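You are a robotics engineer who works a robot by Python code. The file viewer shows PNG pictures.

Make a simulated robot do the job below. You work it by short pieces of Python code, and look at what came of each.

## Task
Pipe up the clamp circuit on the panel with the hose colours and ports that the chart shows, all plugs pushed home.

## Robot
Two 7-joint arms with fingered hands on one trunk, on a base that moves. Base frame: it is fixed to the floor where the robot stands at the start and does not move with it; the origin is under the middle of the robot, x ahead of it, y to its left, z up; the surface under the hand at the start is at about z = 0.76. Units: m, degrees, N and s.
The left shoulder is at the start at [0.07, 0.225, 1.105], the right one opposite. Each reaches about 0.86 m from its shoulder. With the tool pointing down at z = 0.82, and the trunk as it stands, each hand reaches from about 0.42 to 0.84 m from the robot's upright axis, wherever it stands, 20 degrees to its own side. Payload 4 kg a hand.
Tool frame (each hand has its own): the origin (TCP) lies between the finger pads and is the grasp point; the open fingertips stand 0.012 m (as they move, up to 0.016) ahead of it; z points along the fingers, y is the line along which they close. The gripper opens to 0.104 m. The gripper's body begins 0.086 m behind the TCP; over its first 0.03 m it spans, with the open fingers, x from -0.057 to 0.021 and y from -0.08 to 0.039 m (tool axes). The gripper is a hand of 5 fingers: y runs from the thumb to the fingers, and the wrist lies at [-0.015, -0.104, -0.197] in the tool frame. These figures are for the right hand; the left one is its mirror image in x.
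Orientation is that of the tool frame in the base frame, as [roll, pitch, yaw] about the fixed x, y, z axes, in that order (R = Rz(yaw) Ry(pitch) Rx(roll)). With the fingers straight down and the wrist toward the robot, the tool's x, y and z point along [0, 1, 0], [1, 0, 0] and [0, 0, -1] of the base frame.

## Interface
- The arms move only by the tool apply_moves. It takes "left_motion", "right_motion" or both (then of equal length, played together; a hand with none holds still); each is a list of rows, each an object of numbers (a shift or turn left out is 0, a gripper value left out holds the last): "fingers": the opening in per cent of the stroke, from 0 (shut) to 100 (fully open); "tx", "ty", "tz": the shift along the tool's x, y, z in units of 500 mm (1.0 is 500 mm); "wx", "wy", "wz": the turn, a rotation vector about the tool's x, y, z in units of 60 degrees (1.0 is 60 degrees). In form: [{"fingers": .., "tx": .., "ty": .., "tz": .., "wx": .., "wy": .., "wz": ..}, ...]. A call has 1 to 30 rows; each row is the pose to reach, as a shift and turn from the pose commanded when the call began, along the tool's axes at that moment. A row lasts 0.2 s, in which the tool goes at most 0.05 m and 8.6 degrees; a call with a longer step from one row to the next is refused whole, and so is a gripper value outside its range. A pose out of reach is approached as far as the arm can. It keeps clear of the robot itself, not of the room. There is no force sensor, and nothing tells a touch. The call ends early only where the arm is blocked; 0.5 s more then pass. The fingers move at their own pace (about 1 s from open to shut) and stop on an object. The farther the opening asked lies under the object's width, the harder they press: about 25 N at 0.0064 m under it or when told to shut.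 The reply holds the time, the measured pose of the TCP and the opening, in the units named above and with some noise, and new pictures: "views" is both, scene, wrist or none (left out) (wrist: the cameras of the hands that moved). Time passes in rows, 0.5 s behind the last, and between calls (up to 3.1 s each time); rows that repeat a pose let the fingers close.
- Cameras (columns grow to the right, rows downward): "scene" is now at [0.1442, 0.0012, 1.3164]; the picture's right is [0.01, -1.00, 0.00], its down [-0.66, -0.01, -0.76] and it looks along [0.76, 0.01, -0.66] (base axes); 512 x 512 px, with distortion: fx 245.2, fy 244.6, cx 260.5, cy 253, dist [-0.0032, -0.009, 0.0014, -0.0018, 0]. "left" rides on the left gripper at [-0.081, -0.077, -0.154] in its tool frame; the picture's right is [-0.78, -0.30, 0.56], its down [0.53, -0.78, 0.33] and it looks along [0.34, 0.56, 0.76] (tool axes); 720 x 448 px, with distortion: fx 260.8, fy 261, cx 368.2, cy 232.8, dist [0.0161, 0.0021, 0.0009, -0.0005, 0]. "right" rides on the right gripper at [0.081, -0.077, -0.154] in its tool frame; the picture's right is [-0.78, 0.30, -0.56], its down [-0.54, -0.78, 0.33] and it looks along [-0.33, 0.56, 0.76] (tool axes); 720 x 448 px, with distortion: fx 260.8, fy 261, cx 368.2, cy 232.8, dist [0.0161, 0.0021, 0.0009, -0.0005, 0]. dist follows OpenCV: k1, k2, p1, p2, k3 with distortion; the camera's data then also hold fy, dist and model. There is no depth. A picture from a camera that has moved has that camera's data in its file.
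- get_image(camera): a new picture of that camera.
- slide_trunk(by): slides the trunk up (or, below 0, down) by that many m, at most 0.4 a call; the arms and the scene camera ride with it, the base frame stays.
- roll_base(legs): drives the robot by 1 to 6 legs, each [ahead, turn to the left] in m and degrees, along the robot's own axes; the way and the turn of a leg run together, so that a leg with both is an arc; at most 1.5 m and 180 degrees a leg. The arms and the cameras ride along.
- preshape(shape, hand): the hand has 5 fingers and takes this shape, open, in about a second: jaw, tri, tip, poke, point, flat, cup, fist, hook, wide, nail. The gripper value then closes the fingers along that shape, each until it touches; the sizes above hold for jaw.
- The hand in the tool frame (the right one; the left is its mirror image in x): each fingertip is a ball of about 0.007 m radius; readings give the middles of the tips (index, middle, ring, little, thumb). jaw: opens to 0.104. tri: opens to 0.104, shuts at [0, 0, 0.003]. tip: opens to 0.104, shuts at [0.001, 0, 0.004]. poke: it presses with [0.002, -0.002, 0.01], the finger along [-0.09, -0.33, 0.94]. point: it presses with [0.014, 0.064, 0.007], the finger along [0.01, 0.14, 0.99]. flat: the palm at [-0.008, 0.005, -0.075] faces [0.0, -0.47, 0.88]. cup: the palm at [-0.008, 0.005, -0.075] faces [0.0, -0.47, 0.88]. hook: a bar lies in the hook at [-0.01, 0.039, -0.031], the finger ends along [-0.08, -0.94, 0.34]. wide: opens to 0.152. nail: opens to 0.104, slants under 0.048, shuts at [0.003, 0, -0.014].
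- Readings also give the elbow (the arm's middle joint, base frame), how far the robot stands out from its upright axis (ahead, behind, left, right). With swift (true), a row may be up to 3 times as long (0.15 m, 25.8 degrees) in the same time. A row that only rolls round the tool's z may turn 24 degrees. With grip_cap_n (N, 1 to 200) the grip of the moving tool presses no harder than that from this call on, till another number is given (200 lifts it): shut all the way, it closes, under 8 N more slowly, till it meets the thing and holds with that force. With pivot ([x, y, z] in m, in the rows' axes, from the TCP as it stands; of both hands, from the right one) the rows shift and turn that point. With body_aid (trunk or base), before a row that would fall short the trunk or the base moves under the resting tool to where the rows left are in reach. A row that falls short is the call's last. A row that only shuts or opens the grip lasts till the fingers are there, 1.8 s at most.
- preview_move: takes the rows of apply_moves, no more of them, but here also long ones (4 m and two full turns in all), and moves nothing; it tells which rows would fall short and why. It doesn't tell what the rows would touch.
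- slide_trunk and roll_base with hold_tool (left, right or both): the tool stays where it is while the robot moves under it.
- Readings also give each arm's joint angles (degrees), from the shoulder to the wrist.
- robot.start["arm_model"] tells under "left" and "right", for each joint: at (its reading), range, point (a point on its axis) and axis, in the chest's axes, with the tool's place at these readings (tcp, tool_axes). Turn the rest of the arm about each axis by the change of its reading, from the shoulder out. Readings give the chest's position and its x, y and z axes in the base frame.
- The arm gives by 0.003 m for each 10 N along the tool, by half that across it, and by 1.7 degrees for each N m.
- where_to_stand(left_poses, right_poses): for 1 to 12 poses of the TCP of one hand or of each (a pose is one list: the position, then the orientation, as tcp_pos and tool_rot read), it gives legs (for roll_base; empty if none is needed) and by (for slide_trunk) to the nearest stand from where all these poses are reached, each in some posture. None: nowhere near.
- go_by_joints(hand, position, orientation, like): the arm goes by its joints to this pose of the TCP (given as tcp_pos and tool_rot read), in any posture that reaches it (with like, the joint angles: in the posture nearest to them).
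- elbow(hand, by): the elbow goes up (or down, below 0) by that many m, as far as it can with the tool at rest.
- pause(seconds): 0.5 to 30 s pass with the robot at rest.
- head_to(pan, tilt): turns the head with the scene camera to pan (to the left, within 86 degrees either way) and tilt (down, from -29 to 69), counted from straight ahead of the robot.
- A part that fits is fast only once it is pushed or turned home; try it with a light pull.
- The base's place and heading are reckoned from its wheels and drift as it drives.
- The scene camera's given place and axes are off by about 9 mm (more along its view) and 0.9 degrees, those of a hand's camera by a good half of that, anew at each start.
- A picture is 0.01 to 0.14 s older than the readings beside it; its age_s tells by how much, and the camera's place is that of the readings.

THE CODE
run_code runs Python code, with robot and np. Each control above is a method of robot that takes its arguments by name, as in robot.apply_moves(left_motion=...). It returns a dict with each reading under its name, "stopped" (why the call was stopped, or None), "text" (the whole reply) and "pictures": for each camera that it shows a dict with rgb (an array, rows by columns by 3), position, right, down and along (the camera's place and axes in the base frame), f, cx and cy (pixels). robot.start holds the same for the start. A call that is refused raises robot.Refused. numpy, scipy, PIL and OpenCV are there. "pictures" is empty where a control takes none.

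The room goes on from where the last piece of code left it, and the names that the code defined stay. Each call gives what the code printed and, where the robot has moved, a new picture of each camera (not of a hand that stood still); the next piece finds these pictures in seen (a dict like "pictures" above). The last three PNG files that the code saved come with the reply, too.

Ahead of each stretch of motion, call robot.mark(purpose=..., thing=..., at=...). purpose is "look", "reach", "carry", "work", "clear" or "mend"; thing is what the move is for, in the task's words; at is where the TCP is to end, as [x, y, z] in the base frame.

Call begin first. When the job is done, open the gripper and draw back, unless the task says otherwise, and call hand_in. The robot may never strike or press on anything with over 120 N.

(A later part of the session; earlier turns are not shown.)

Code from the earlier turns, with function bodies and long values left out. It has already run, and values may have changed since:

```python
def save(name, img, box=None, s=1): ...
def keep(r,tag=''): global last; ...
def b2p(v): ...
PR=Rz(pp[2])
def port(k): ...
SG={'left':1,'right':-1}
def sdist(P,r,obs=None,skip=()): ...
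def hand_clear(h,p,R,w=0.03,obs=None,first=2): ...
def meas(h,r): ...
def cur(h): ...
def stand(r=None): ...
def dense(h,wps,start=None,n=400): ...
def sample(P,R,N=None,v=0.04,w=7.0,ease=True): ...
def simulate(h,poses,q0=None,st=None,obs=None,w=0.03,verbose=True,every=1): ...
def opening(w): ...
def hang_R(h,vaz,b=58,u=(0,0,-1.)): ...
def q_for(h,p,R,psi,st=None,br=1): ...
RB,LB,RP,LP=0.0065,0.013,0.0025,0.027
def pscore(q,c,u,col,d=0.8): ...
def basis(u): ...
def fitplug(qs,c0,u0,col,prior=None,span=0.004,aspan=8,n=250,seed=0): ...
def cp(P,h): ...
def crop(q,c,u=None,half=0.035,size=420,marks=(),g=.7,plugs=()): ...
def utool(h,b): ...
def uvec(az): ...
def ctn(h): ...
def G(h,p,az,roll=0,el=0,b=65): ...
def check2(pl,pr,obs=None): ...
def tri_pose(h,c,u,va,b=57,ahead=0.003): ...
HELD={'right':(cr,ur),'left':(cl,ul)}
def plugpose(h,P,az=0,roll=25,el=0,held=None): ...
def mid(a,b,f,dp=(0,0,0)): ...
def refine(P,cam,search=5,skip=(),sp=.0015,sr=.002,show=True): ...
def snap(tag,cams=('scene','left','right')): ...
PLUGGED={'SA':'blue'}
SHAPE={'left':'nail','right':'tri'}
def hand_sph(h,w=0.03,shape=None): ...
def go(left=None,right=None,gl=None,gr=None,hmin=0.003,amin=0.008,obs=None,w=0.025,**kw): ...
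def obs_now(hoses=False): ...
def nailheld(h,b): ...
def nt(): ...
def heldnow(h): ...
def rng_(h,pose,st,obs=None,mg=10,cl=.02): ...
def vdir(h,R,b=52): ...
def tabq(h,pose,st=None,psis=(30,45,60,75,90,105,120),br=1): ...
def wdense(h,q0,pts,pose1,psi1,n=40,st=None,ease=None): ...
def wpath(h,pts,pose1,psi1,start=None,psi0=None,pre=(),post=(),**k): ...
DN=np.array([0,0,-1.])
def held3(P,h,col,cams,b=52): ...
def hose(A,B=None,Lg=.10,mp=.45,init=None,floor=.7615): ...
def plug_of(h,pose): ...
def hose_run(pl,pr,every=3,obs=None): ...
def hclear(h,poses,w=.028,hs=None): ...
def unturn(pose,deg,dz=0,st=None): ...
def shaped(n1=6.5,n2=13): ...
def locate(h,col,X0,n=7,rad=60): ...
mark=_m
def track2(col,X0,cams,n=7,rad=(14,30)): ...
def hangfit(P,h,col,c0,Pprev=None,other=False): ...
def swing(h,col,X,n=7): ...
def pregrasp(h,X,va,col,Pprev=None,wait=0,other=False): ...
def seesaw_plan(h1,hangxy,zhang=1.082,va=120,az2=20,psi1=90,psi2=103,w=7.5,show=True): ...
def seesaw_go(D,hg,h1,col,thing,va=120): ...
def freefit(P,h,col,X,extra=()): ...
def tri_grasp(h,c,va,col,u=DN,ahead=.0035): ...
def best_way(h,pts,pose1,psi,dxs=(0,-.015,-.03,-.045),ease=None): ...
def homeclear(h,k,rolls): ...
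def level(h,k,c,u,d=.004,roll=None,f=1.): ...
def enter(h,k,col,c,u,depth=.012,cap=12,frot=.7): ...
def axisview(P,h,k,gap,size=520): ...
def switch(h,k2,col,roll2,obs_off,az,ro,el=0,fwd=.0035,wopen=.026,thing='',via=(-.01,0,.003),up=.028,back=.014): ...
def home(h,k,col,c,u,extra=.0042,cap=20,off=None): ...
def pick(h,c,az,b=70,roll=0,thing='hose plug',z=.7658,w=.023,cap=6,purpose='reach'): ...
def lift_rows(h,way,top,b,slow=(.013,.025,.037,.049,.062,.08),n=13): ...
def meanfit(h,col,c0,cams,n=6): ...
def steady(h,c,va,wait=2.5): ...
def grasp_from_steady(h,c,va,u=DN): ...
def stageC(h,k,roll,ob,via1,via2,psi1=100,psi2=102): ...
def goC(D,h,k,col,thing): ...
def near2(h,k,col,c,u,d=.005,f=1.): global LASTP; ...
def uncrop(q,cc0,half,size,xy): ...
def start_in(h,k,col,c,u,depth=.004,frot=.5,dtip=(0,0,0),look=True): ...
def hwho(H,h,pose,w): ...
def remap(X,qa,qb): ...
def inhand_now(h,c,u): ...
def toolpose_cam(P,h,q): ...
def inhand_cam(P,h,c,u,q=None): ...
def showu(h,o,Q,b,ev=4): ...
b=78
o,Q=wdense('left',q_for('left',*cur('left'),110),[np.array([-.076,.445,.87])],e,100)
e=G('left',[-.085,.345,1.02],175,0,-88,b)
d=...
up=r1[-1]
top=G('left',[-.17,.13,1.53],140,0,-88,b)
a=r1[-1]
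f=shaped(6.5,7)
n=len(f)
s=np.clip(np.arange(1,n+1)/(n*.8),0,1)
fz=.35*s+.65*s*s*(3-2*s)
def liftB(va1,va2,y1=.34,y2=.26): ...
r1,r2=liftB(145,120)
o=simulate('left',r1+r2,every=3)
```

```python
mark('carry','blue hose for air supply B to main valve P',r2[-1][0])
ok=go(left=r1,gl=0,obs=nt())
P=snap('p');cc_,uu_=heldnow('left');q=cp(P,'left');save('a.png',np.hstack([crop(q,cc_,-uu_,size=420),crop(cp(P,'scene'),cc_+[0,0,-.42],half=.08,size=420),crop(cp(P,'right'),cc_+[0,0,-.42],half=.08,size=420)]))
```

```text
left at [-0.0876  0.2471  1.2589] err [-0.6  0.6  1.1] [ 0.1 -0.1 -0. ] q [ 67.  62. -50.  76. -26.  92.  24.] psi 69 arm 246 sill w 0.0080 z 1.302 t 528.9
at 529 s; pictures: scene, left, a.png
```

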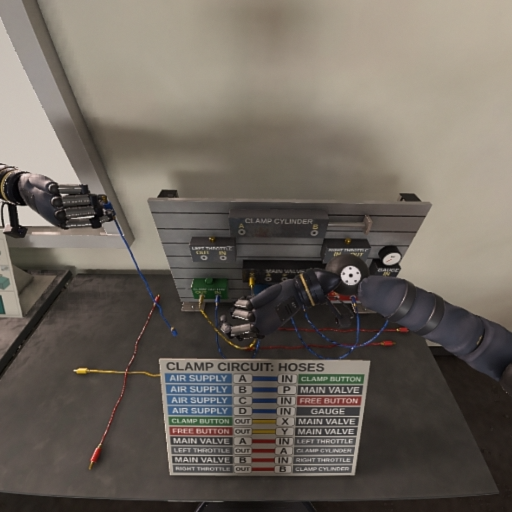

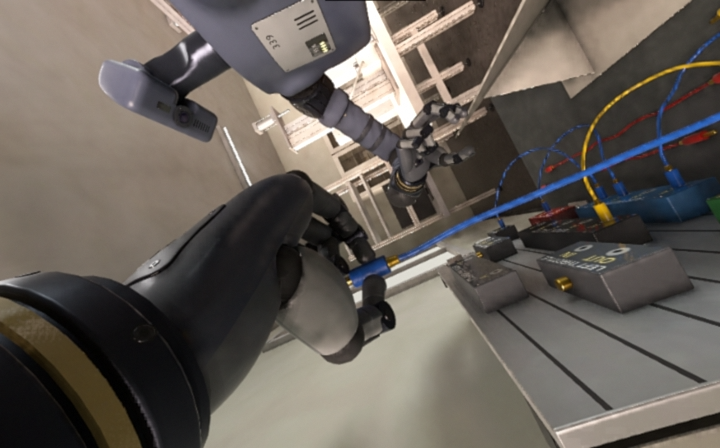

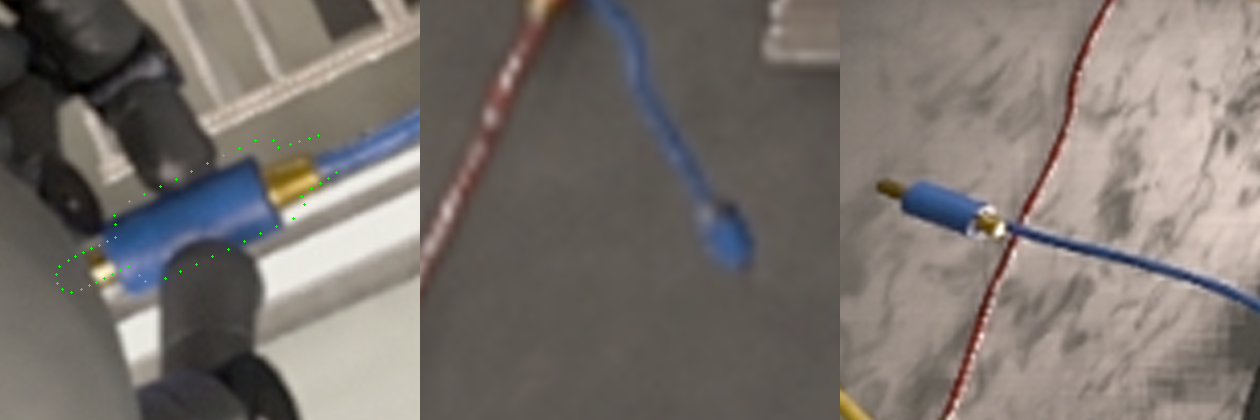

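```python
ok=go(left=r2,gl=0)
X0=heldnow('left')[0]+[0,0,-.445]
X,amp,P=track2('blue',X0,('scene','right'),n=7,rad=(16,50))
cc_,uu_=heldnow('left');q=cp(snap('p',cams=('left',)),'left')
save('a.png',np.hstack([crop(q,cc_,-uu_,size=420),crop(cp(P,'scene'),X,DN,half=.05,size=420),crop(cp(P,'right'),X,DN,half=.05,size=420)]))
```

```text
left at [-0.1615  0.1178  1.5289] err [-0.   0.3 -0.3] [-0.2  0.1 -0.2] q [101.  52. -49.  88. -31.  74.  67.] psi 53 arm 328 chart w 0.0080 z 1.302 t 535.1
7 mean [-0.1719  0.1267  1.0804] amp [ 5.7 12.9  0.5] res 1.6
at 536 s; pictures: scene, left, a.png
```

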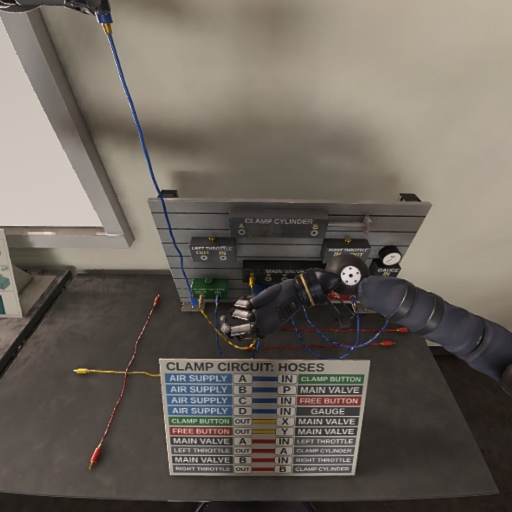

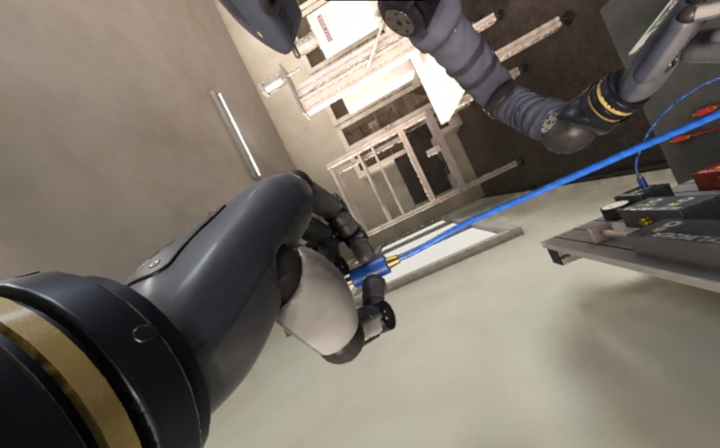

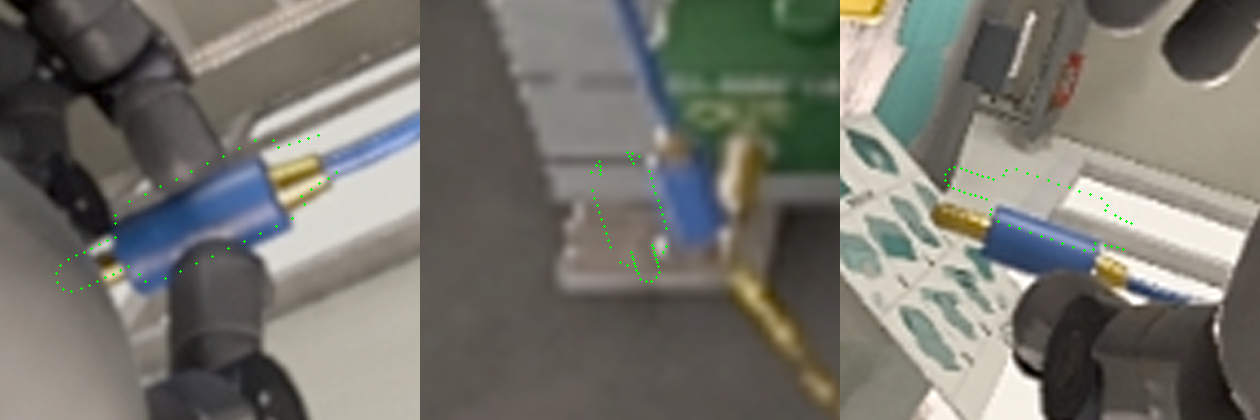

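```python
d_=list(tri_pose.__defaults__);d_[0]=62;tri_pose.__defaults__=tuple(d_)
mark('reach','hanging plug of the blue hose',tri_pose('right',X,DN,-120)[0])
c,u=pregrasp('right',X,-120,'blue')
c,u,amp=meanfit('right','blue',X,('right','scene'));print(c,u,amp)
```

```text
right at [-0.1859  0.1023  1.0829] err [ 0.1  0.  -0.4] [-0.1  0.2  0.2] q [ 55.  26. -67. 105. -78.  46.  63.] psi 62 arm 85 chart w 0.0386 z 1.302 t 538.1
swing px [ 0.5  0.9 11. ]
own [-0.1671  0.1324  1.0822] [-0.032  0.016 -0.999] [71.0]
+scene [-0.1687  0.1234  1.0815] [-0.028 -0.005 -1.   ] [67.0, 16.0]
[[-168.7 -168.7 -168.7 -168.8 -168.8 -168.7]
 [ 123.6  123.3  123.8  123.5  123.6  123.8]
 [1081.8 1081.8 1081.6 1081.5 1081.6 1081.5]]
[-0.1687  0.1236  1.0816] [-0.0333 -0.0036 -0.9994] [0.0001 0.0003 0.0002]
at 539 s; pictures: scene, right, a.png
```

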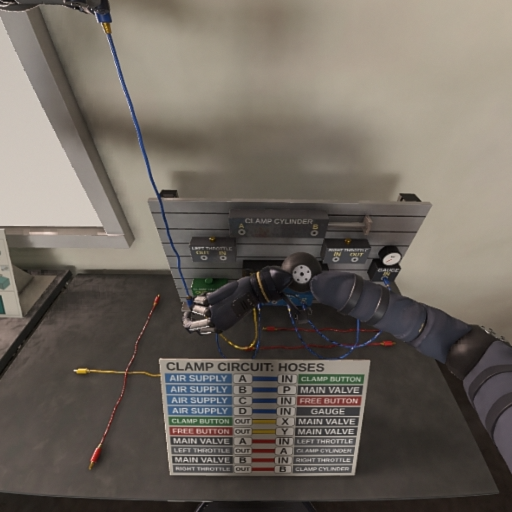

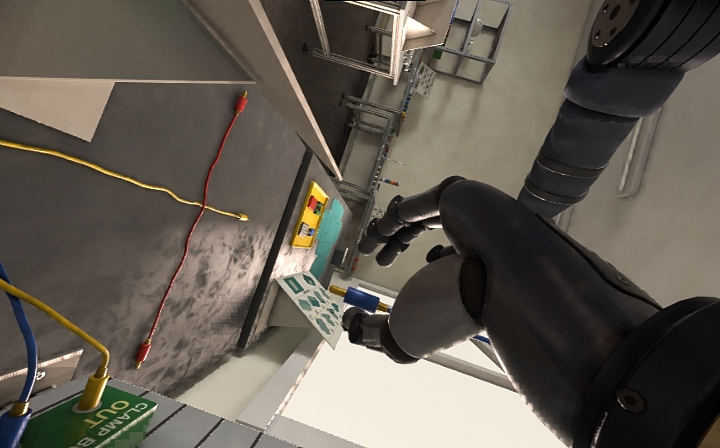

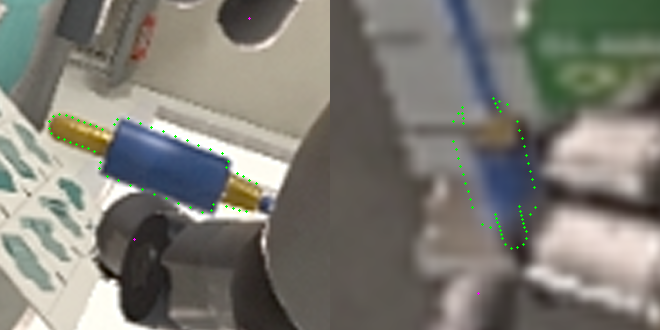

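```python
c=c+np.array([.0002,.0005,0])
ok=tri_grasp('right',c,-120,'blue',u=u,ahead=.003)
P=snap('g');im=held3(P,'right','blue',('right','scene'),b=59);save('a.png',im)
```

```text
right at [-0.17    0.1213  1.0864] err [-0.9  0.7  0.3] [0.2 0.2 0.2] q [ 56.  22. -67.  99. -76.  48.  63.] psi 61 arm 82 chart w 0.0036 z 1.302 t 541.7
width 0.0036 [[0.0083, 0.0068, 0.0045], [-0.0087, 0.0113, 0.004], [0.0014, -0.0094, 0.0026]]
right held c [-0.1  3.2  7.3] z0 7.4 b 50.6 yaw -0.4 [25.0, 8.0]
at 542 s; pictures: scene, right, a.png
```

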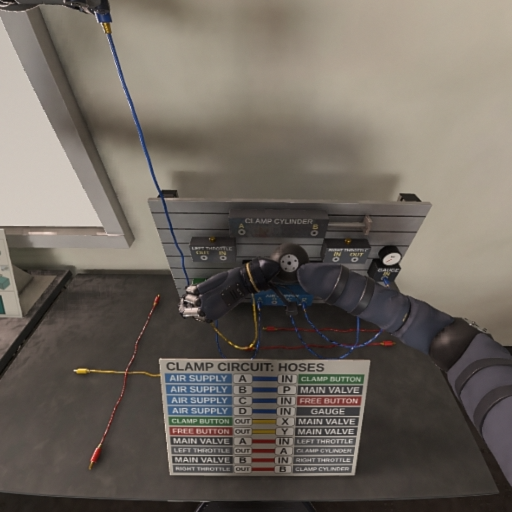

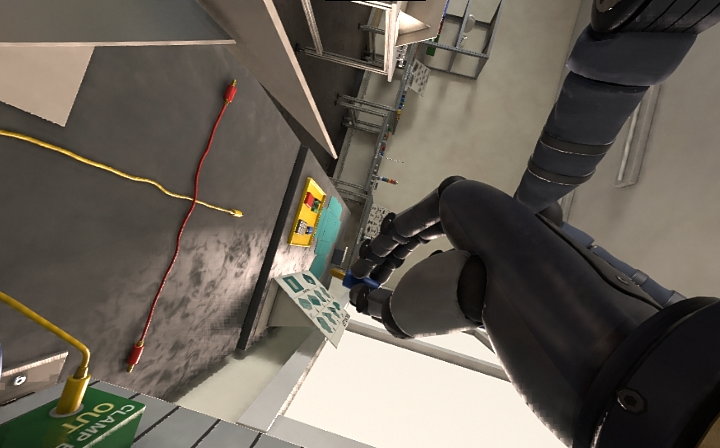

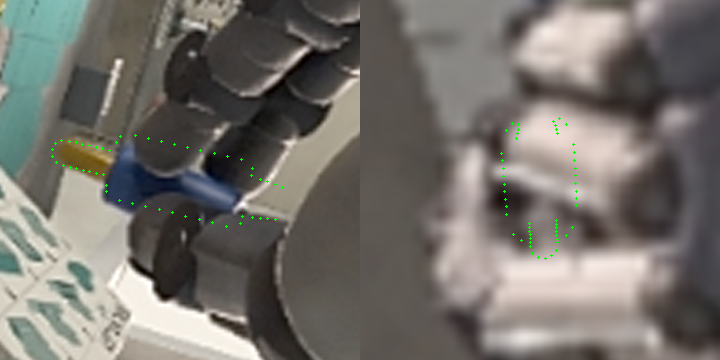

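```python
p,R=cur('right');v=vdir('right',R,62);t=(p-.004*v,R)
mark('mend','take the hanging blue plug deeper',t[0])
ok=go(right=[(p,R),(p,R),mid((p,R),t,.5),t,t],gr=opening(.024))
c1,u1,amp=meanfit('right','blue',c-.004*v,('right',),n=5);print(c1,u1,amp,R.T@(c1-t[0]))
P=snap('g');save('a.png',np.hstack([crop(cp(P,x),c1,u1,size=420) for x in('right','scene')]))
```

```text
right at [-0.168   0.1248  1.0863] err [-0.9  0.8  0.1] [0.1 0.2 0.2] q [ 56.  21. -67.  98. -76.  48.  63.] psi 60 arm 81 chart w 0.0221 z 1.302 t 543.8
[[-168.2 -168.9 -169.5 -169.6 -169.6]
 [ 133.2  130.7  128.7  128.6  128.6]
 [1081.6 1081.9 1081.5 1081.6 1081.6]]
[-0.1692  0.13    1.0816] [-0.0489 -0.0134 -0.9987] [0.0007 0.0023 0.0002] [0.0023 0.0035 0.0057]
at 544 s; pictures: scene, right, a.png
```

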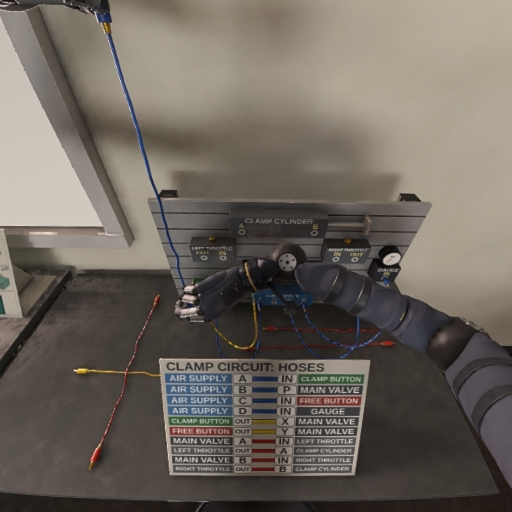

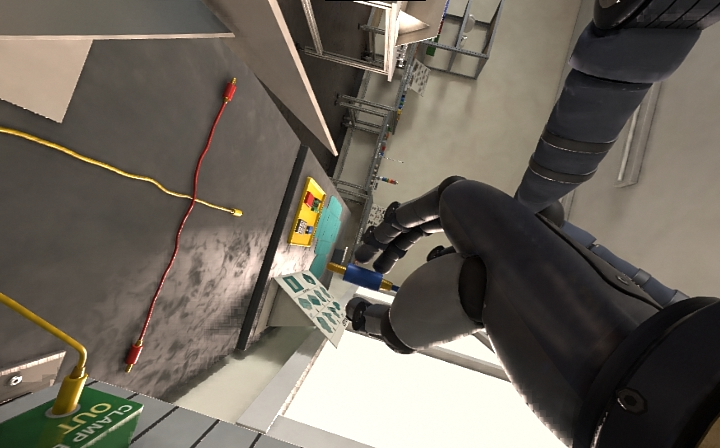

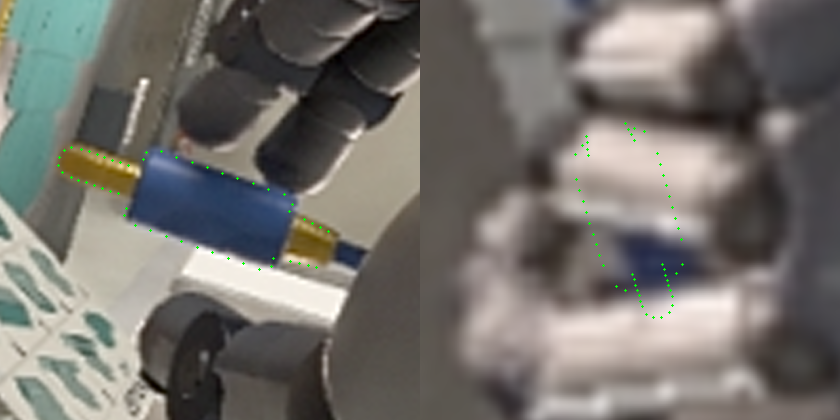

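```python
p,R=cur('right');t=(p+.002*R[:,1]-.0005*v,R)
ok=go(right=[t]*6,gr=[opening(.022)]+[0]*5,grip_cap_n=5);print([last['right_fingertips'][i] for i in(0,1,4)])
P=snap('g');im=held3(P,'right','blue',('right',),b=60);save('a.png',im)
```

```text
right at [-0.1694  0.1262  1.0863] err [-0.1 -0.   0.2] [0.2 0.2 0.2] q [ 56.  21. -67.  99. -76.  48.  63.] psi 60 arm 81 chart w 0.0048 z 1.302 t 546.0
[[0.0082, 0.0099, 0.0053], [-0.0083, 0.01, 0.0043], [-0.0004, -0.013, 0.0022]]
right held c [ 3.1 -1.2  4. ] z0 2.3 b 60.8 yaw -6.5 [58.0]
at 546 s; pictures: scene, right, a.png
```

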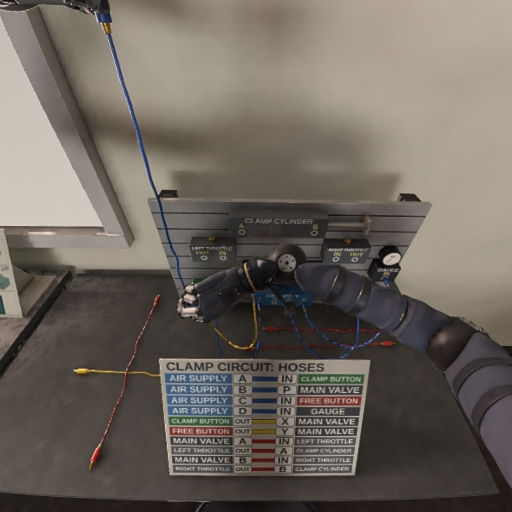

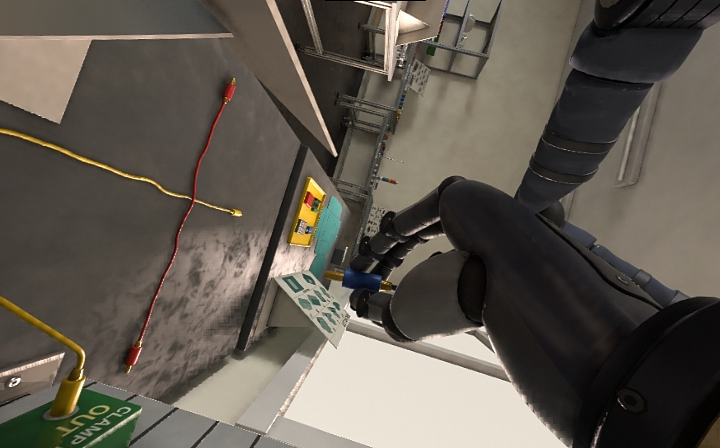

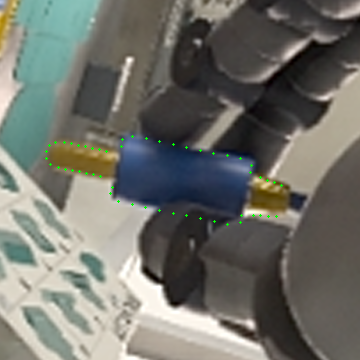

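```python
Hr=HELD['right'];HELD['right']=(Hr[0],Hr[1]*[1,.5,1]/np.linalg.norm(Hr[1]*[1,.5,1]))
def ideal(h,b=60): u=utool(h,b);return(np.array([0,0,.003])+.003*u,u)
def evalport(h,k,rolls,hds,z=1.30,b=60,xy=None):
    S0=SHAPE[h];SHAPE[h]='tri';st=stand();xy=xy or st[:2]
    for ro in rolls:
        ps=plugpose(h,port(k)-[LB-.001,0,0],0,ro,held=ideal(h,b));pr=plugpose(h,port(k)-[LP+.014,0,0],0,ro,held=ideal(h,b))
        S_=hand_sph(h,.013);d,who,nm=sdist(S_[:,:3]@ps[1].T+ps[0],S_[:,3],obs_now());ok=[j for j in np.argsort(d) if not(j in(0,1,2,6) and not nm[who[j]].startswith('p'))][:2]
        S2=hand_sph(h,.028);d2=sdist(S2[:,:3]@ps[1].T+ps[0],S2[:,3],{a:b_ for a,b_ in obs_now().items() if a[0]=='p' and a[1].isupper()})[0].min()
        print(h,k,'roll',ro,[(int(j),int(d[j]*1e3),nm[who[j]]) for j in ok],'open %.0f'%(d2*1e3),'hose',hclear(h,[pr,ps],.02),[(hd,rng_(h,pr,(*xy,hd,z)),rng_(h,ps,(*xy,hd,z))) for hd in hds])
    SHAPE[h]=S0
for h in SG:
    evalport(h,'SB',(-5,5,15,25),(0,-10));evalport(h,'P',(10,25,40),(0,-10))
```

```text
left SB roll -5 [(4, 10, 'pSC'), (7, 11, 'pSA')] open 4 hose [16, 15] [(0, '-(e22)', 'X'), (-10, '76..108(e47)', '76..92(e37)')]
left SB roll 5 [(7, 9, 'pSA'), (8, 12, 'pSA')] open 2 hose [13, 11] [(0, '-(e43)', '-(e30)'), (-10, '72..124(e59)', '72..124(e51)')]
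left SB roll 15 [(8, 5, 'pSA'), (7, 7, 'pSA')] open -0 hose [10, 9] [(0, '68..104(e56)', '68..92(e46)'), (-10, '68..128(e69)', '68..128(e62)')]
left SB roll 25 [(8, 0, 'pSA'), (2, 3, 'pSA')] open -4 hose [6, 1] [(0, '68..128(e64)', '64..124(e56)'), (-10, '68..128(e76)', '68..128(e70)')]
left P roll 10 [(22, 5, 'cyl'), (4, 14, 'mv')] open 38 hose [50, 48] [(0, '80..96(e62)', '-(e53)'), (-10, '92..136(e75)', '84..136(e68)')]
left P roll 25 [(22, 5, 'cyl'), (4, 14, 'mv')] open 29 hose [39, 39] [(0, '60..128(e74)', '60..128(e67)'), (-10, '64..136(e86)', '60..136(e79)')]
left P roll 40 [(22, 5, 'cyl'), (4, 14, 'mv')] open 21 hose [31, 26] [(0, '52..136(e83)', '52..136(e76)'), (-10, '52..132(e94)', '52..132(e88)')]
right SB roll -5 [(4, 10, 'pSA'), (22, 11, 'lt')] open 4 hose [-16, -17] [(0, '84..124(e60)', '84..124(e51)'), (-10, '-(e44)', '-(e30)')]
right SB roll 5 [(7, 9, 'pSC'), (8, 12, 'pSC')] open 2 hose [0, -2] [(0, '76..124(e69)', '76..124(e61)'), (-10, '84..100(e55)', '-(e45)')]
right SB roll 15 [(8, 5, 'pSC'), (7, 7, 'pSC')] open -0 hose [11, 9] [(0, '72..128(e75)', '72..128(e68)'), (-10, '76..120(e64)', '72..116(e54)')]
right SB roll 25 [(8, 0, 'pSC'), (2, 3, 'pSC')] open -4 hose [6, 1] [(0, '72..128(e81)', '68..128(e74)'), (-10, '76..128(e70)', '68..128(e61)')]
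right P roll 10 [(22, 5, 'cyl'), (4, 14, 'mv')] open 56 hose [65, 65] [(0, '84..132(e90)', '76..132(e83)'), (-10, '72..136(e79)', '68..136(e71)')]
right P roll 25 [(22, 5, 'cyl'), (4, 14, 'mv')] open 63 hose [71, 73] [(0, '60..132(e96)', '60..132(e90)'), (-10, '60..136(e86)', '60..136(e78)')]
right P roll 40 [(22, 5, 'cyl'), (4, 14, 'mv')] open 66 hose [74, 76] [(0, '48..128(e100)', '48..128(e94)'), (-10, '48..132(e90)', '44..132(e83)')]
at 546 s; pictures: none, as the robot has not moved
```

```python
cn,un=nailheld('left',78);HELD['left']=(cn+.001*un,-un)
def seesaw_rev(h1,hangxy,zhang=1.082,el=60,va=120,az2=20,psi1=60,psi2=103,w=8.3,b=78,show=True):
    h2='left' if h1=='right' else 'right';s=SG[h1];hd=stand()[2]
    hi=plugpose(h2,[0,0,1.5],hd+s*az2,55,20);Hh=hose(plug_of(h2,hi));hg=Hh[-1]+.021*DN;d=np.r_[hangxy,zhang]-hg;hi=(hi[0]+d,hi[1]);hg=hg+d
    az=hd+s*(va-90);ui=np.r_[np.cos(np.radians(el))*uvec(az)[:2],np.sin(np.radians(el))];R=hang_R(h1,hd+s*va,b,ui)
    rel=(hg+[0,0,.012]-.012*uvec(az)-R@ctn(h1),R)
    a,b_=cur(h1)[0],cur(h2)[0];lat=s*np.array([-np.sin(np.radians(hd)),np.cos(np.radians(hd)),0])
    d1=wpath(h1,[a*.68+rel[0]*.32+.075*lat,a*.3+rel[0]*.7+.075*lat],rel,psi1);d2=wpath(h2,[b_*.75+hi[0]*.25-.06*lat,b_*.35+hi[0]*.65-.07*lat],hi,psi2)
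    n=max(len(sample(*d1,w=w)),len(sample(*d2,w=w)));D={h1:sample(*d1,N=n,w=w),h2:sample(*d2,N=n,w=w)}
    if show: check2(D['left'],D['right']);hose_run(D['left'],D['right'],3)
    return D,hg
D,hg=seesaw_rev('left',[-.17,.05]);print(hg);o=simulate('left',D['left'],every=3);o=simulate('right',D['right'],every=4)
```

```text
left n 29 min mg 23 arm 31 hand 5 minq6 69 end q [  54.   49. -103.  135.  141.   69.   38.]
right n 29 min mg 10 arm 83 hand 74 minq6 49 end q [ 107.    7.  -46.   86. -106.  105.  -13.]
sep 93
0 dist 0.435 ends 0.393 low 1.106 xmin -0.206 clear L 64 R 15 room 121 chart
3 dist 0.366 ends 0.326 low 1.137 xmin -0.279 clear L 65 R 9 room 143 chart
6 dist 0.299 ends 0.265 low 1.171 xmin -0.312 clear L 65 R 7 room 166 cyl
9 dist 0.237 ends 0.211 low 1.205 xmin -0.329 clear L 64 R 8 room 166 cyl
12 dist 0.179 ends 0.165 low 1.243 xmin -0.336 clear L 62 R 9 room 174 cyl
15 dist 0.142 ends 0.138 low 1.268 xmin -0.338 clear L 60 R 12 room 189 cyl
18 dist 0.153 ends 0.148 low 1.270 xmin -0.332 clear L 59 R 14 room 212 cyl
21 dist 0.210 ends 0.195 low 1.226 xmin -0.315 clear L 58 R 15 room 211 cyl
24 dist 0.295 ends 0.270 low 1.176 xmin -0.278 clear L 59 R 19 room 169 chart
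27 dist 0.396 ends 0.367 low 1.123 xmin -0.202 clear L 61 R 22 room 130 chart
28 dist 0.410 ends 0.381 low 1.116 xmin -0.182 clear L 61 R 25 room 126 chart
[-0.17   0.05   1.082]
0 [-0.162  0.121  1.523] q [101.  53. -52.  89. -27.  73.  65.] psi 56 mg 42 arm 325 hand 313 sill step 4
3 [-0.163  0.143  1.482] q [ 89.  59. -56.  90.  -4.  71.  55.] psi 64 mg 44 arm 290 hand 267 sill step 9
6 [-0.163  0.158  1.441] q [ 80.  63. -66.  93.  22.  74.  42.] psi 76 mg 41 arm 231 hand 209 panel step 8
9 [-0.164  0.165  1.4  ] q [ 72.  62. -74.  97.  42.  80.  34.] psi 84 mg 35 arm 179 hand 146 panel step 6
12 [-0.166  0.163  1.357] q [ 58.  58. -72. 103.  55.  83.  32.] psi 84 mg 32 arm 169 hand 152 chart step 4
15 [-0.167  0.156  1.311] q [ 49.  55. -76. 110.  69.  85.  32.] psi 84 mg 30 arm 79 hand 66 chart step 4
18 [-0.168  0.144  1.262] q [ 45.  54. -84. 119.  83.  86.  33.] psi 84 mg 29 arm 31 hand 5 chart step 5
21 [-0.169  0.127  1.211] q [ 44.  54. -91. 127.  99.  85.  35.] psi 84 mg 30 arm 57 hand 38 chart step 6
24 [-0.171  0.092  1.156] q [ 48.  53. -99. 134. 117.  80.  37.] psi 84 mg 35 arm 88 hand 40 chart step 7
27 [-0.173  0.04   1.102] q [  53.   50. -103.  135.  138.   71.   38.] psi 84 mg 26 arm 92 hand 15 chart step 6
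28 [-0.173  0.031  1.095] q [  54.   49. -103.  135.  141.   69.   38.] psi 84 mg 23 arm 90 hand 12 chart step 3
0 [-0.169  0.122  1.09 ] q [ 56.  21. -66.  99. -77.  49.  62.] psi 60 mg 44 arm 83 hand 74 chart step 1
4 [-0.164  0.084  1.133] q [ 59.  26. -61. 106. -81.  57.  54.] psi 60 mg 49 arm 117 hand 101 chart step 2
8 [-0.158  0.055  1.181] q [ 64.  28. -57. 110. -84.  65.  45.] psi 60 mg 50 arm 155 hand 120 cyl step 2
12 [-0.151  0.038  1.233] q [ 71.  29. -53. 112. -86.  74.  36.] psi 60 mg 41 arm 188 hand 143 cyl step 2
16 [-0.144  0.024  1.292] q [ 79.  27. -50. 112. -89.  82.  26.] psi 60 mg 33 arm 212 hand 163 cyl step 3
20 [-0.135  0.018  1.358] q [ 87.  24. -48. 109. -93.  92.  15.] psi 60 mg 23 arm 234 hand 192 cyl step 3
24 [-0.125  0.034  1.436] q [  98.   15.  -45.   99. -100.  102.   -0.] psi 60 mg 13 arm 221 hand 253 cyl step 4
28 [-0.117  0.067  1.5  ] q [ 107.    7.  -46.   86. -106.  105.  -13.] psi 64 mg 10 arm 212 hand 305 panel step 2
at 546 s; pictures: none, as the robot has not moved
```

```python
for el,va,zh,xy in((45,110,1.11,[-.16,.08]),(40,105,1.10,[-.165,.07])):
    D,hg=seesaw_rev('left',xy,zhang=zh,el=el,va=va,az2=28,show=False);check2(D['left'],D['right'])
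    print([int(1e3*hand_clear('left',*x,.013,obs_now())[0]) for x in D['left']])
    H_=hose_run(D['left'],D['right'],4)
    ps=tri_pose('left',hg,DN,120,b=59);print(hand_clear('left',*ps,.03,obs_now()));tabq('left',ps,psis=(60,90))
```

```text
left n 20 min mg 7 arm 116 hand 43 minq6 31 end q [  -2.   36.  -20.  139. -155.   46.  -35.]
right n 20 min mg 17 arm 84 hand 76 minq6 49 end q [113.   3. -49.  72. -99.  98. -24.]
sep 104
[326, 339, 353, 345, 335, 319, 302, 285, 268, 249, 230, 204, 166, 132, 104, 81, 63, 51, 45, 43]
0 dist 0.434 ends 0.392 low 1.109 xmin -0.193 clear L 63 R 18 room 122 chart
4 dist 0.323 ends 0.290 low 1.177 xmin -0.229 clear L 63 R 23 room 166 cyl
8 dist 0.200 ends 0.192 low 1.234 xmin -0.237 clear L 66 R 27 room 176 cyl
12 dist 0.158 ends 0.167 low 1.182 xmin -0.202 clear L 68 R 20 room 135 lt
16 dist 0.317 ends 0.300 low 1.167 xmin -0.176 clear L 63 R 19 room 118 cyl
19 dist 0.410 ends 0.384 low 1.140 xmin -0.158 clear L 58 R 27 room 137 cyl
(np.float64(0.1001762898346762), 'chart', np.int64(3))
  psi 60 [ 41.  49. -37. 107. -59.  74.  49.] arm 185 Ez 1.143
  psi 90 [ 74.  61. -82. 107. -36.  57.  32.] arm 185 Ez 1.254
left n 19 min mg 11 arm 117 hand 35 minq6 36 end q [   7.   49.  -31.  138. -153.   40.  -22.]
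right n 19 min mg 17 arm 85 hand 76 minq6 49 end q [112.   5. -50.  77. -99.  98. -22.]
sep 107
[326, 340, 350, 341, 329, 311, 293, 275, 256, 236, 206, 169, 132, 102, 76, 57, 43, 36, 34]
0 dist 0.433 ends 0.391 low 1.109 xmin -0.194 clear L 63 R 18 room 123 chart
4 dist 0.314 ends 0.281 low 1.180 xmin -0.232 clear L 63 R 23 room 166 cyl
8 dist 0.181 ends 0.176 low 1.218 xmin -0.238 clear L 66 R 27 room 180 cyl
12 dist 0.184 ends 0.189 low 1.188 xmin -0.197 clear L 69 R 17 room 108 cyl
16 dist 0.359 ends 0.338 low 1.142 xmin -0.178 clear L 62 R 22 room 119 cyl
18 dist 0.410 ends 0.385 low 1.129 xmin -0.159 clear L 57 R 27 room 135 cyl
(np.float64(0.08900763246427283), 'chart', np.int64(3))
  psi 60 [ 40.  49. -38. 108. -61.  72.  49.] arm 184 Ez 1.137
  psi 90 [ 72.  60. -83. 108. -37.  55.  32.] arm 187 Ez 1.249
at 546 s; pictures: none, as the robot has not moved
```

```python
D,hg=seesaw_rev('left',[-.15,.06],zhang=1.10,el=36,va=100,az2=24,show=False);check2(D['left'],D['right'])
print([int(1e3*hand_clear('left',*x,.013,obs_now())[0]) for x in D['left']]);H_=hose_run(D['left'],D['right'],6);print(H_[[0,1,2,3,4,6]].round(3))
def rev_retreat(h1,rel,hg,va,b=60,back=.055,psi=70):
    tp=tri_pose(h1,hg,DN,va,b=b);pre=(tp[0]+back*vdir(h1,tp[1],b),tp[1]);w1=(rel[0]+.05*vdir(h1,rel[1],78),rel[1])
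    m=mid(w1,pre,.5);m=(hg+(back+.02)*vdir(h1,m[1],70)+[0,0,.015],m[1])
    return [rel,rel]+sample(*dense(h1,[mid(rel,w1,.7),m,pre],start=rel),w=8.3)
rr=rev_retreat('left',D['left'][-1],hg,120);q_=simulate('left',D['left']+rr,verbose=False)
for x,y in list(zip(q_,D['left']+rr))[len(D['left'])-1::3]: print(x[0].round(),int(x[1]),int(x[2]*1e3),int(x[3]*1e3),hclear('left',[y],.06,hs=[hose(plug_of('right',D['right'][-1]))]))
print(len(rr))
```

```text
left n 19 min mg 7 arm 120 hand 48 minq6 22 end q [  41.   62.  -66.  133. -157.   28.    3.]
right n 19 min mg 16 arm 85 hand 76 minq6 49 end q [ 112.    6.  -50.   76. -101.   99.  -21.]
sep 107
[326, 337, 347, 336, 324, 305, 286, 266, 246, 226, 197, 163, 131, 105, 82, 65, 53, 49, 47]
0 dist 0.433 ends 0.391 low 1.109 xmin -0.194 clear L 63 R 18 room 123 chart
6 dist 0.245 ends 0.224 low 1.217 xmin -0.235 clear L 64 R 25 room 163 cyl
12 dist 0.187 ends 0.191 low 1.183 xmin -0.188 clear L 68 R 17 room 92 cyl
18 dist 0.410 ends 0.386 low 1.127 xmin -0.143 clear L 55 R 27 room 117 cyl
[[-0.143  0.06   1.127]
 [-0.13   0.062  1.143]
 [-0.122  0.064  1.161]
 [-0.118  0.064  1.181]
 [-0.117  0.064  1.201]
 [-0.119  0.064  1.241]]
[  41.   62.  -66.  133. -157.   28.    3.] 7 119 47 [24]
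[  36.   64.  -61.  133. -153.   27.   -3.] 11 126 45 [27]
[  29.   73.  -49.  134. -122.   28.  -12.] 41 169 40 [56]
[ 34.  75. -46. 132. -96.  38.  -9.] 68 200 56 [74]
[ 47.  75. -54. 127. -76.  48.   0.] 67 219 57 [82]
[ 56.  72. -62. 121. -61.  55.  11.] 60 227 60 [84]
[ 60.  68. -67. 113. -47.  60.  23.] 55 223 72 [80]
[ 60.  65. -69. 109. -40.  61.  31.] 53 209 83 [68]
21
at 546 s; pictures: none, as the robot has not moved
```

```python
D,hg=seesaw_rev('left',[-.15,.06],zhang=1.10,el=33,va=100,az2=24,show=False)
def seesaw_rev_go(D,hg,h1,thing,va=120):
    h2='left' if h1=='right' else 'right';mark('carry',thing,D[h2][-1][0])
    if not go(left=D['left'],right=D['right'],gl=0,gr=0): return None
    print('widths',last[h1+'_grip_width'],[last[h2+'_fingertips'][i] for i in(0,1,4)]);ft=np.array(last[h2+'_fingertips'])
    if ft[0,1]-ft[4,1]<.017: print('UPPER GRIP POOR');return None
    rr=rev_retreat(h1,cur(h1),hg,stand()[2]+SG[h1]*va);mark('reach','hanging plug of the '+thing,hg)
    if not go(**{h1:rr,'g'+h1[0]:[opening(w) for w in(.03,.04,.05,.06,.07,.08,.09)]}): return None
    keep(robot.preshape(shape='tri',hand=h1));SHAPE[h1]='tri';return True
if seesaw_rev_go(D,hg,'left','blue hose'):
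    X,amp,P=track2('blue',hg,('scene','left'),n=7,rad=(16,50))
    save('a.png',np.hstack([crop(cp(P,'scene'),X,DN,half=.05,size=420),crop(cp(P,'left'),X,DN,half=.05,size=420)]))
```

```text
left at [-0.1588  0.0434  1.1123] err [ 1.2 -1.2 -1.9] [ 0.1 -0.   0.1] q [  46.   63.  -71.  133. -154.   28.    5.] psi 82 arm 123 chart w 0.0079 z 1.300 t 550.4
right at [-0.0984  0.0803  1.5183] err [-0.2 -0.4 -0.3] [-0.   0.2 -0.1] q [118.  10. -61.  76. -91.  91. -20.] psi 80 arm 327 chart w 0.0054 z 1.300 t 550.4
widths 0.0079 [[0.0082, 0.0099, 0.0053], [-0.0083, 0.01, 0.0043], [0.0, -0.0126, 0.0027]]
left at [-0.1788  0.1105  1.1048] err [ 1.   0.6 -0.2] [ 0.1 -0.2 -0. ] q [ 62.  65. -71. 108. -38.  61.  30.] psi 85 arm 209 panel w 0.0909 z 1.302 t 556.4
7 mean [-0.139   0.0443  1.0983] amp [1.3 2.4 0.4] res 2.5
at 559 s; pictures: scene, right, left, a.png
```

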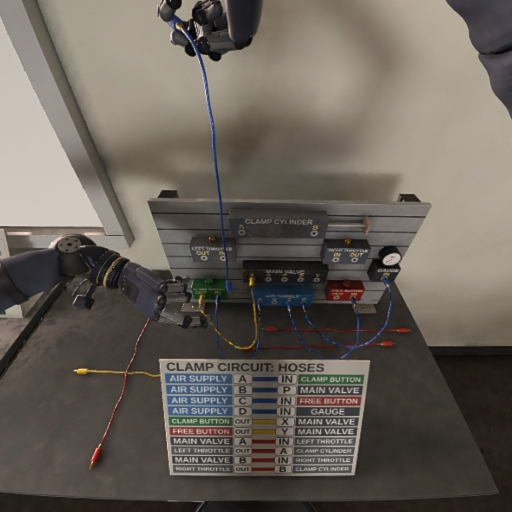

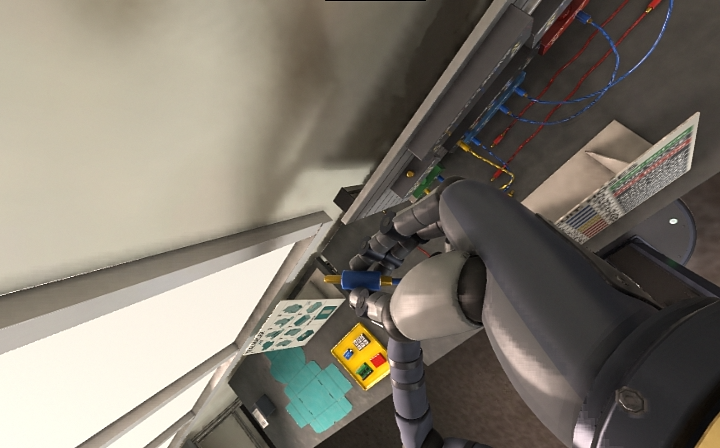

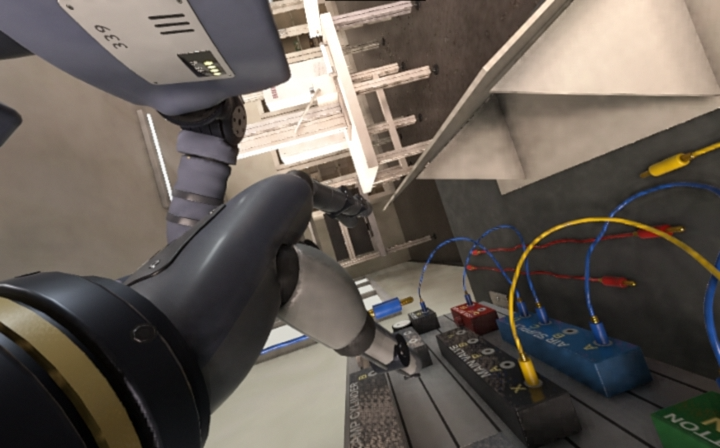

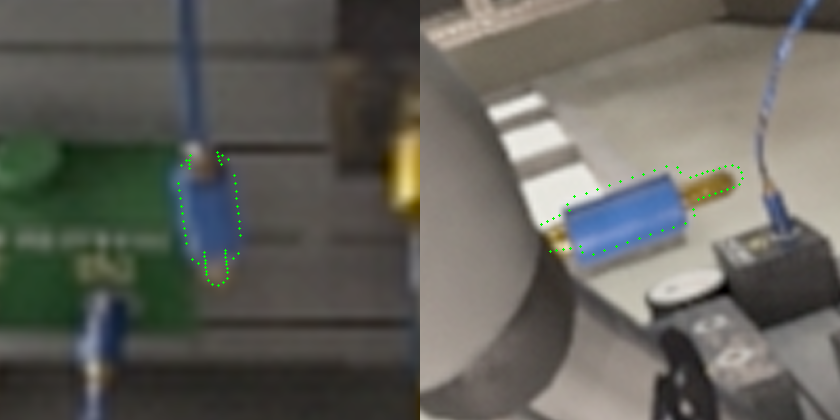

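```python
def hangmean(h,col,X,n=5,show=True):
    Ps=[snap('t',cams=(h,'scene')) for i in range(n)];o=[];pr_=lambda c,u:((u[0]**2+u[1]**2)/.08**2)
    for i,P in enumerate(Ps):
        qs=[cp(P,h),refine(P,'scene',search=3,show=(i==0),skip=tuple(PLUGGED))]
        c,u,s=fitplug(qs,X,DN,col,prior=pr_,aspan=4,span=.004,n=60)
        # depth from the scene camera alone along the own camera's ray
        d=c-qs[0]['position'];d/=np.linalg.norm(d);ts=np.arange(-.012,.012,.0005);e_=np.cross(d,DN)
        sc=[max(pscore(qs[1],c+t*d+dz*DN,u,col,.9) for dz in(-.002,-.001,0,.001,.002)) for t in ts];t=ts[int(np.argmax(sc))]
        o.append(np.r_[c,u,t])
    o=np.array(o);print((o[:,[0,1,2,6]]*1e3).round(1).T);m=o.mean(0);c=m[:3]+m[6]*d;u=m[3:6]/np.linalg.norm(m[3:6])
    if show: save('a.png',np.hstack([crop(q,c,u,size=420) for q in qs]))
    return c,u,np.ptp(o[:,:3],axis=0)/2
c,u,amp=hangmean('left','blue',X);print(c,u,amp)
```

```text
scene CA CB LO LI RI RO MA P MB Y FO shift [-0.3  0.1  0.3] [0.   0.02 0.  ] res 0.06
[[-135.1 -134.7 -134.8 -134.6 -134.7]
 [  41.    40.8   40.9   41.1   40.7]
 [1099.5 1099.3 1099.3 1099.5 1099.5]
 [   0.     0.     0.     0.     0. ]]
[-0.1348  0.0409  1.0994] [-0.0088 -0.0475 -0.9988] [0.0002 0.0002 0.0001]
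at 562 s; pictures: a.png
```

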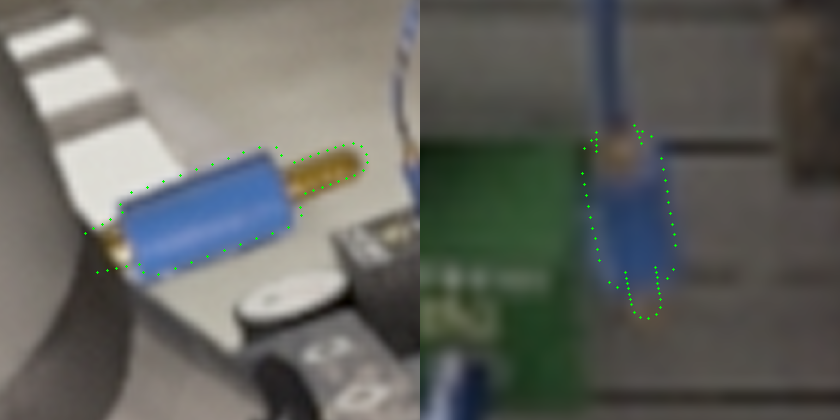

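```python
vv=np.array([np.cos(np.radians(120)),np.sin(np.radians(120)),0]);cg=c-.001*vv
mark('reach','hanging plug of the blue hose',tri_pose('left',cg,u,120)[0])
ok=tri_grasp('left',cg,120,'blue',u=u,ahead=.003)
P=snap('g');im=held3(P,'left','blue',('left',),b=60);save('a.png',im)
```

```text
left at [-0.1358  0.043   1.104 ] err [ 1.2  0.8 -0.2] [-0.1  0.1  0.3] q [ 62.  52. -71. 101. -40.  56.  30.] psi 80 arm 156 panel w 0.0026 z 1.302 t 565.8
width 0.0026 [[-0.0083, 0.0054, 0.0027], [0.0083, 0.0098, 0.0047], [-0.0006, -0.0109, 0.0027]]
left held c [-1.  -3.1  7.7] z0 7.2 b 64.1 yaw 3.9 [22.0]
at 566 s; pictures: scene, left, a.png
```

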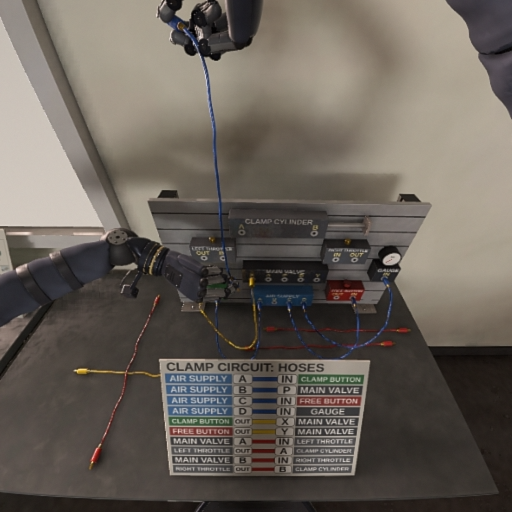

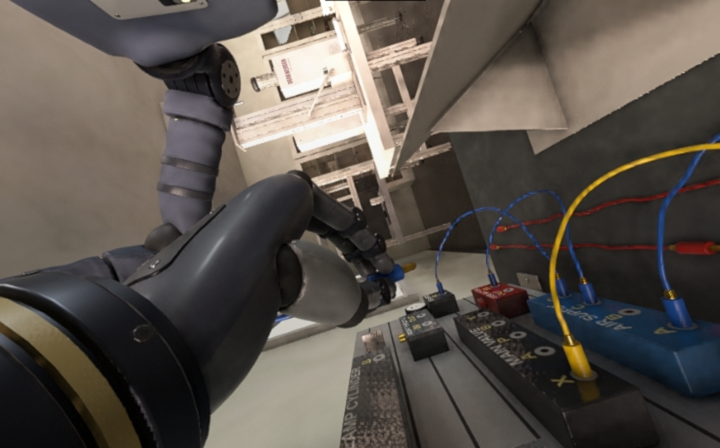

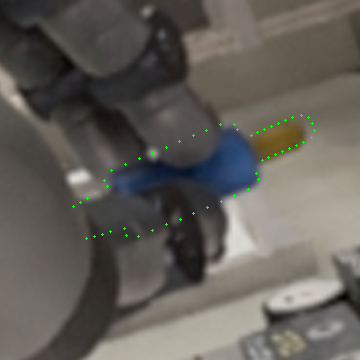

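```python
def tipsworld(h,r=None):
    r=r or last;p,R=meas(h,r);p=b2p(p);R=PR.T@R;return np.array(r[h+'_fingertips'])@R.T+p
def balls(X,r,q):
    d=X-q['position'];a,b=basis(d/np.linalg.norm(d));t=np.linspace(0,2*np.pi,20);return X+r*(np.outer(np.cos(t),a)+np.outer(np.sin(t),b))
P=snap('g');qs=refine(P,'scene',search=3,skip=tuple(PLUGGED));T_=tipsworld('left');ql=cp(P,'left');qr=cp(P,'right');Tr=tipsworld('right')
im=np.hstack([crop(qs,T_[0],half=.04,size=560,g=.55,marks=[balls(x,.007,qs) for x in T_[[0,1,4]]]),crop(ql,T_[0],half=.04,size=560,g=.55,marks=[balls(x,.007,ql) for x in T_[[0,1,4]]]),crop(qs,Tr[0],half=.04,size=560,g=.55,marks=[balls(x,.007,qs) for x in Tr[[0,1,4]]])]);save('a.png',im);print(T_.round(4))
```

```text
scene CA CB LO RI RO MA P MB Y FO shift [-0.4  0.1  0.4] [-0.01  0.02  0.01] res 0.07
[[-0.1401  0.042   1.0953]
 [-0.139   0.0322  1.1095]
 [-0.1495  0.0861  1.1525]
 [-0.1481  0.0876  1.1645]
 [-0.1241  0.0474  1.1017]]
at 566 s; pictures: a.png
```

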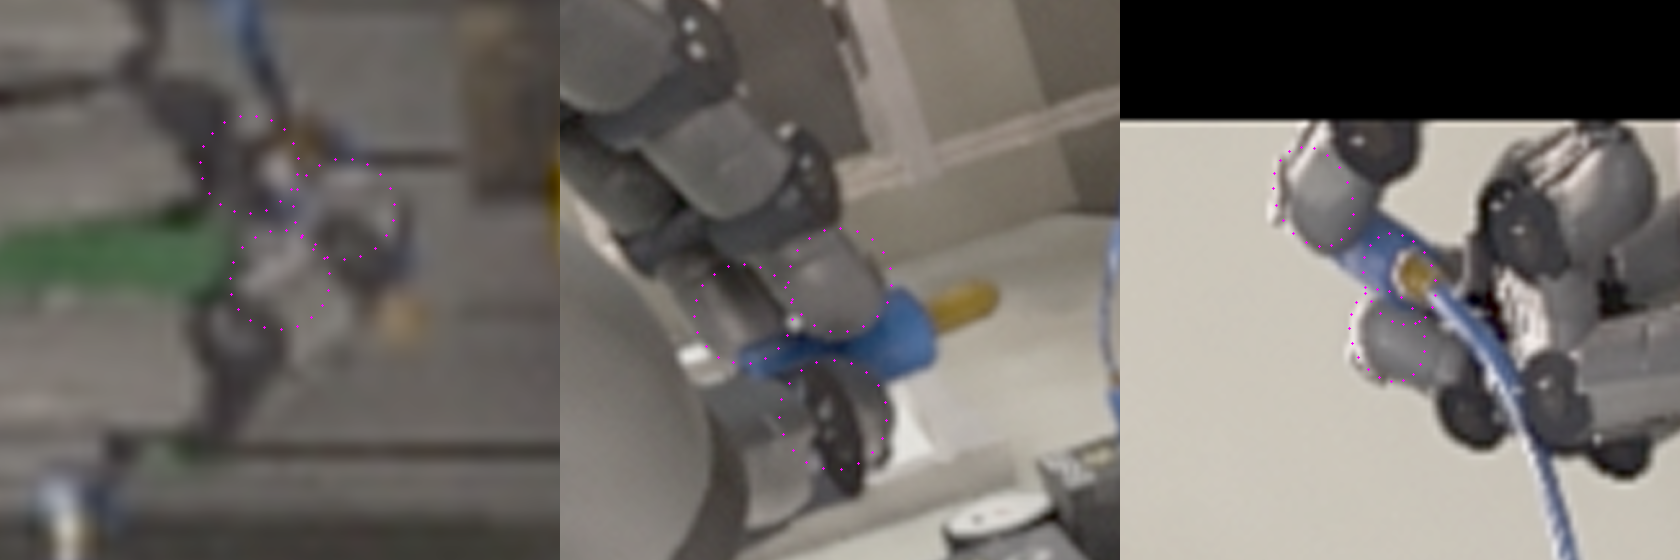

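```python
p,R=cur('left');v=vdir('left',R,62);t=(p-.003*v,R)
mark('mend','take the hanging blue plug deeper',t[0])
ok=go(left=[(p,R),(p,R),mid((p,R),t,.5),t,t],gl=opening(.024))
c1,u1,amp=hangmean('left','blue',c,n=6);p,R=cur('left');ct=R.T@(c1-p);ut=R.T@u1;print(c1,u1,amp,ct,'z0',ct[2]-ct[0]*ut[2]/ut[0])
c2,u2,amp=meanfit('left','blue',c,('left',),n=4);print(c2)
```

```text
left at [-0.1343  0.0404  1.1041] err [1.5 0.7 1. ] [-0.1  0.1  0.3] q [ 64.  52. -73. 100. -38.  56.  30.] psi 81 arm 155 panel w 0.0227 z 1.302 t 568.0
scene CA CB LO LI RI RO MA P MB Y SB FO shift [-0.4  0.2  0.3] [-0.01  0.01  0.  ] res 0.06
[[-130.2 -130.7 -131.2 -131.8 -132.  -131.9]
 [  38.    38.9   40.    39.7   39.9   39.7]
 [1098.6 1098.6 1098.7 1098.6 1098.5 1098.6]
 [   0.    -0.5   -0.5   -0.5   -0.5   -0.5]]
[-0.1313  0.0398  1.0986] [-0.0138 -0.0145 -0.9998] [0.0009 0.001  0.0001] [-0.004  -0.0024  0.0042] z0 0.002238021146677962
[[-131.2 -131.4 -131.3 -131.3]
 [  34.2   35.4   35.1   34.8]
 [1098.5 1098.5 1098.4 1098.5]]
[-0.1313  0.0349  1.0985]
at 568 s; pictures: scene, left, a.png
```

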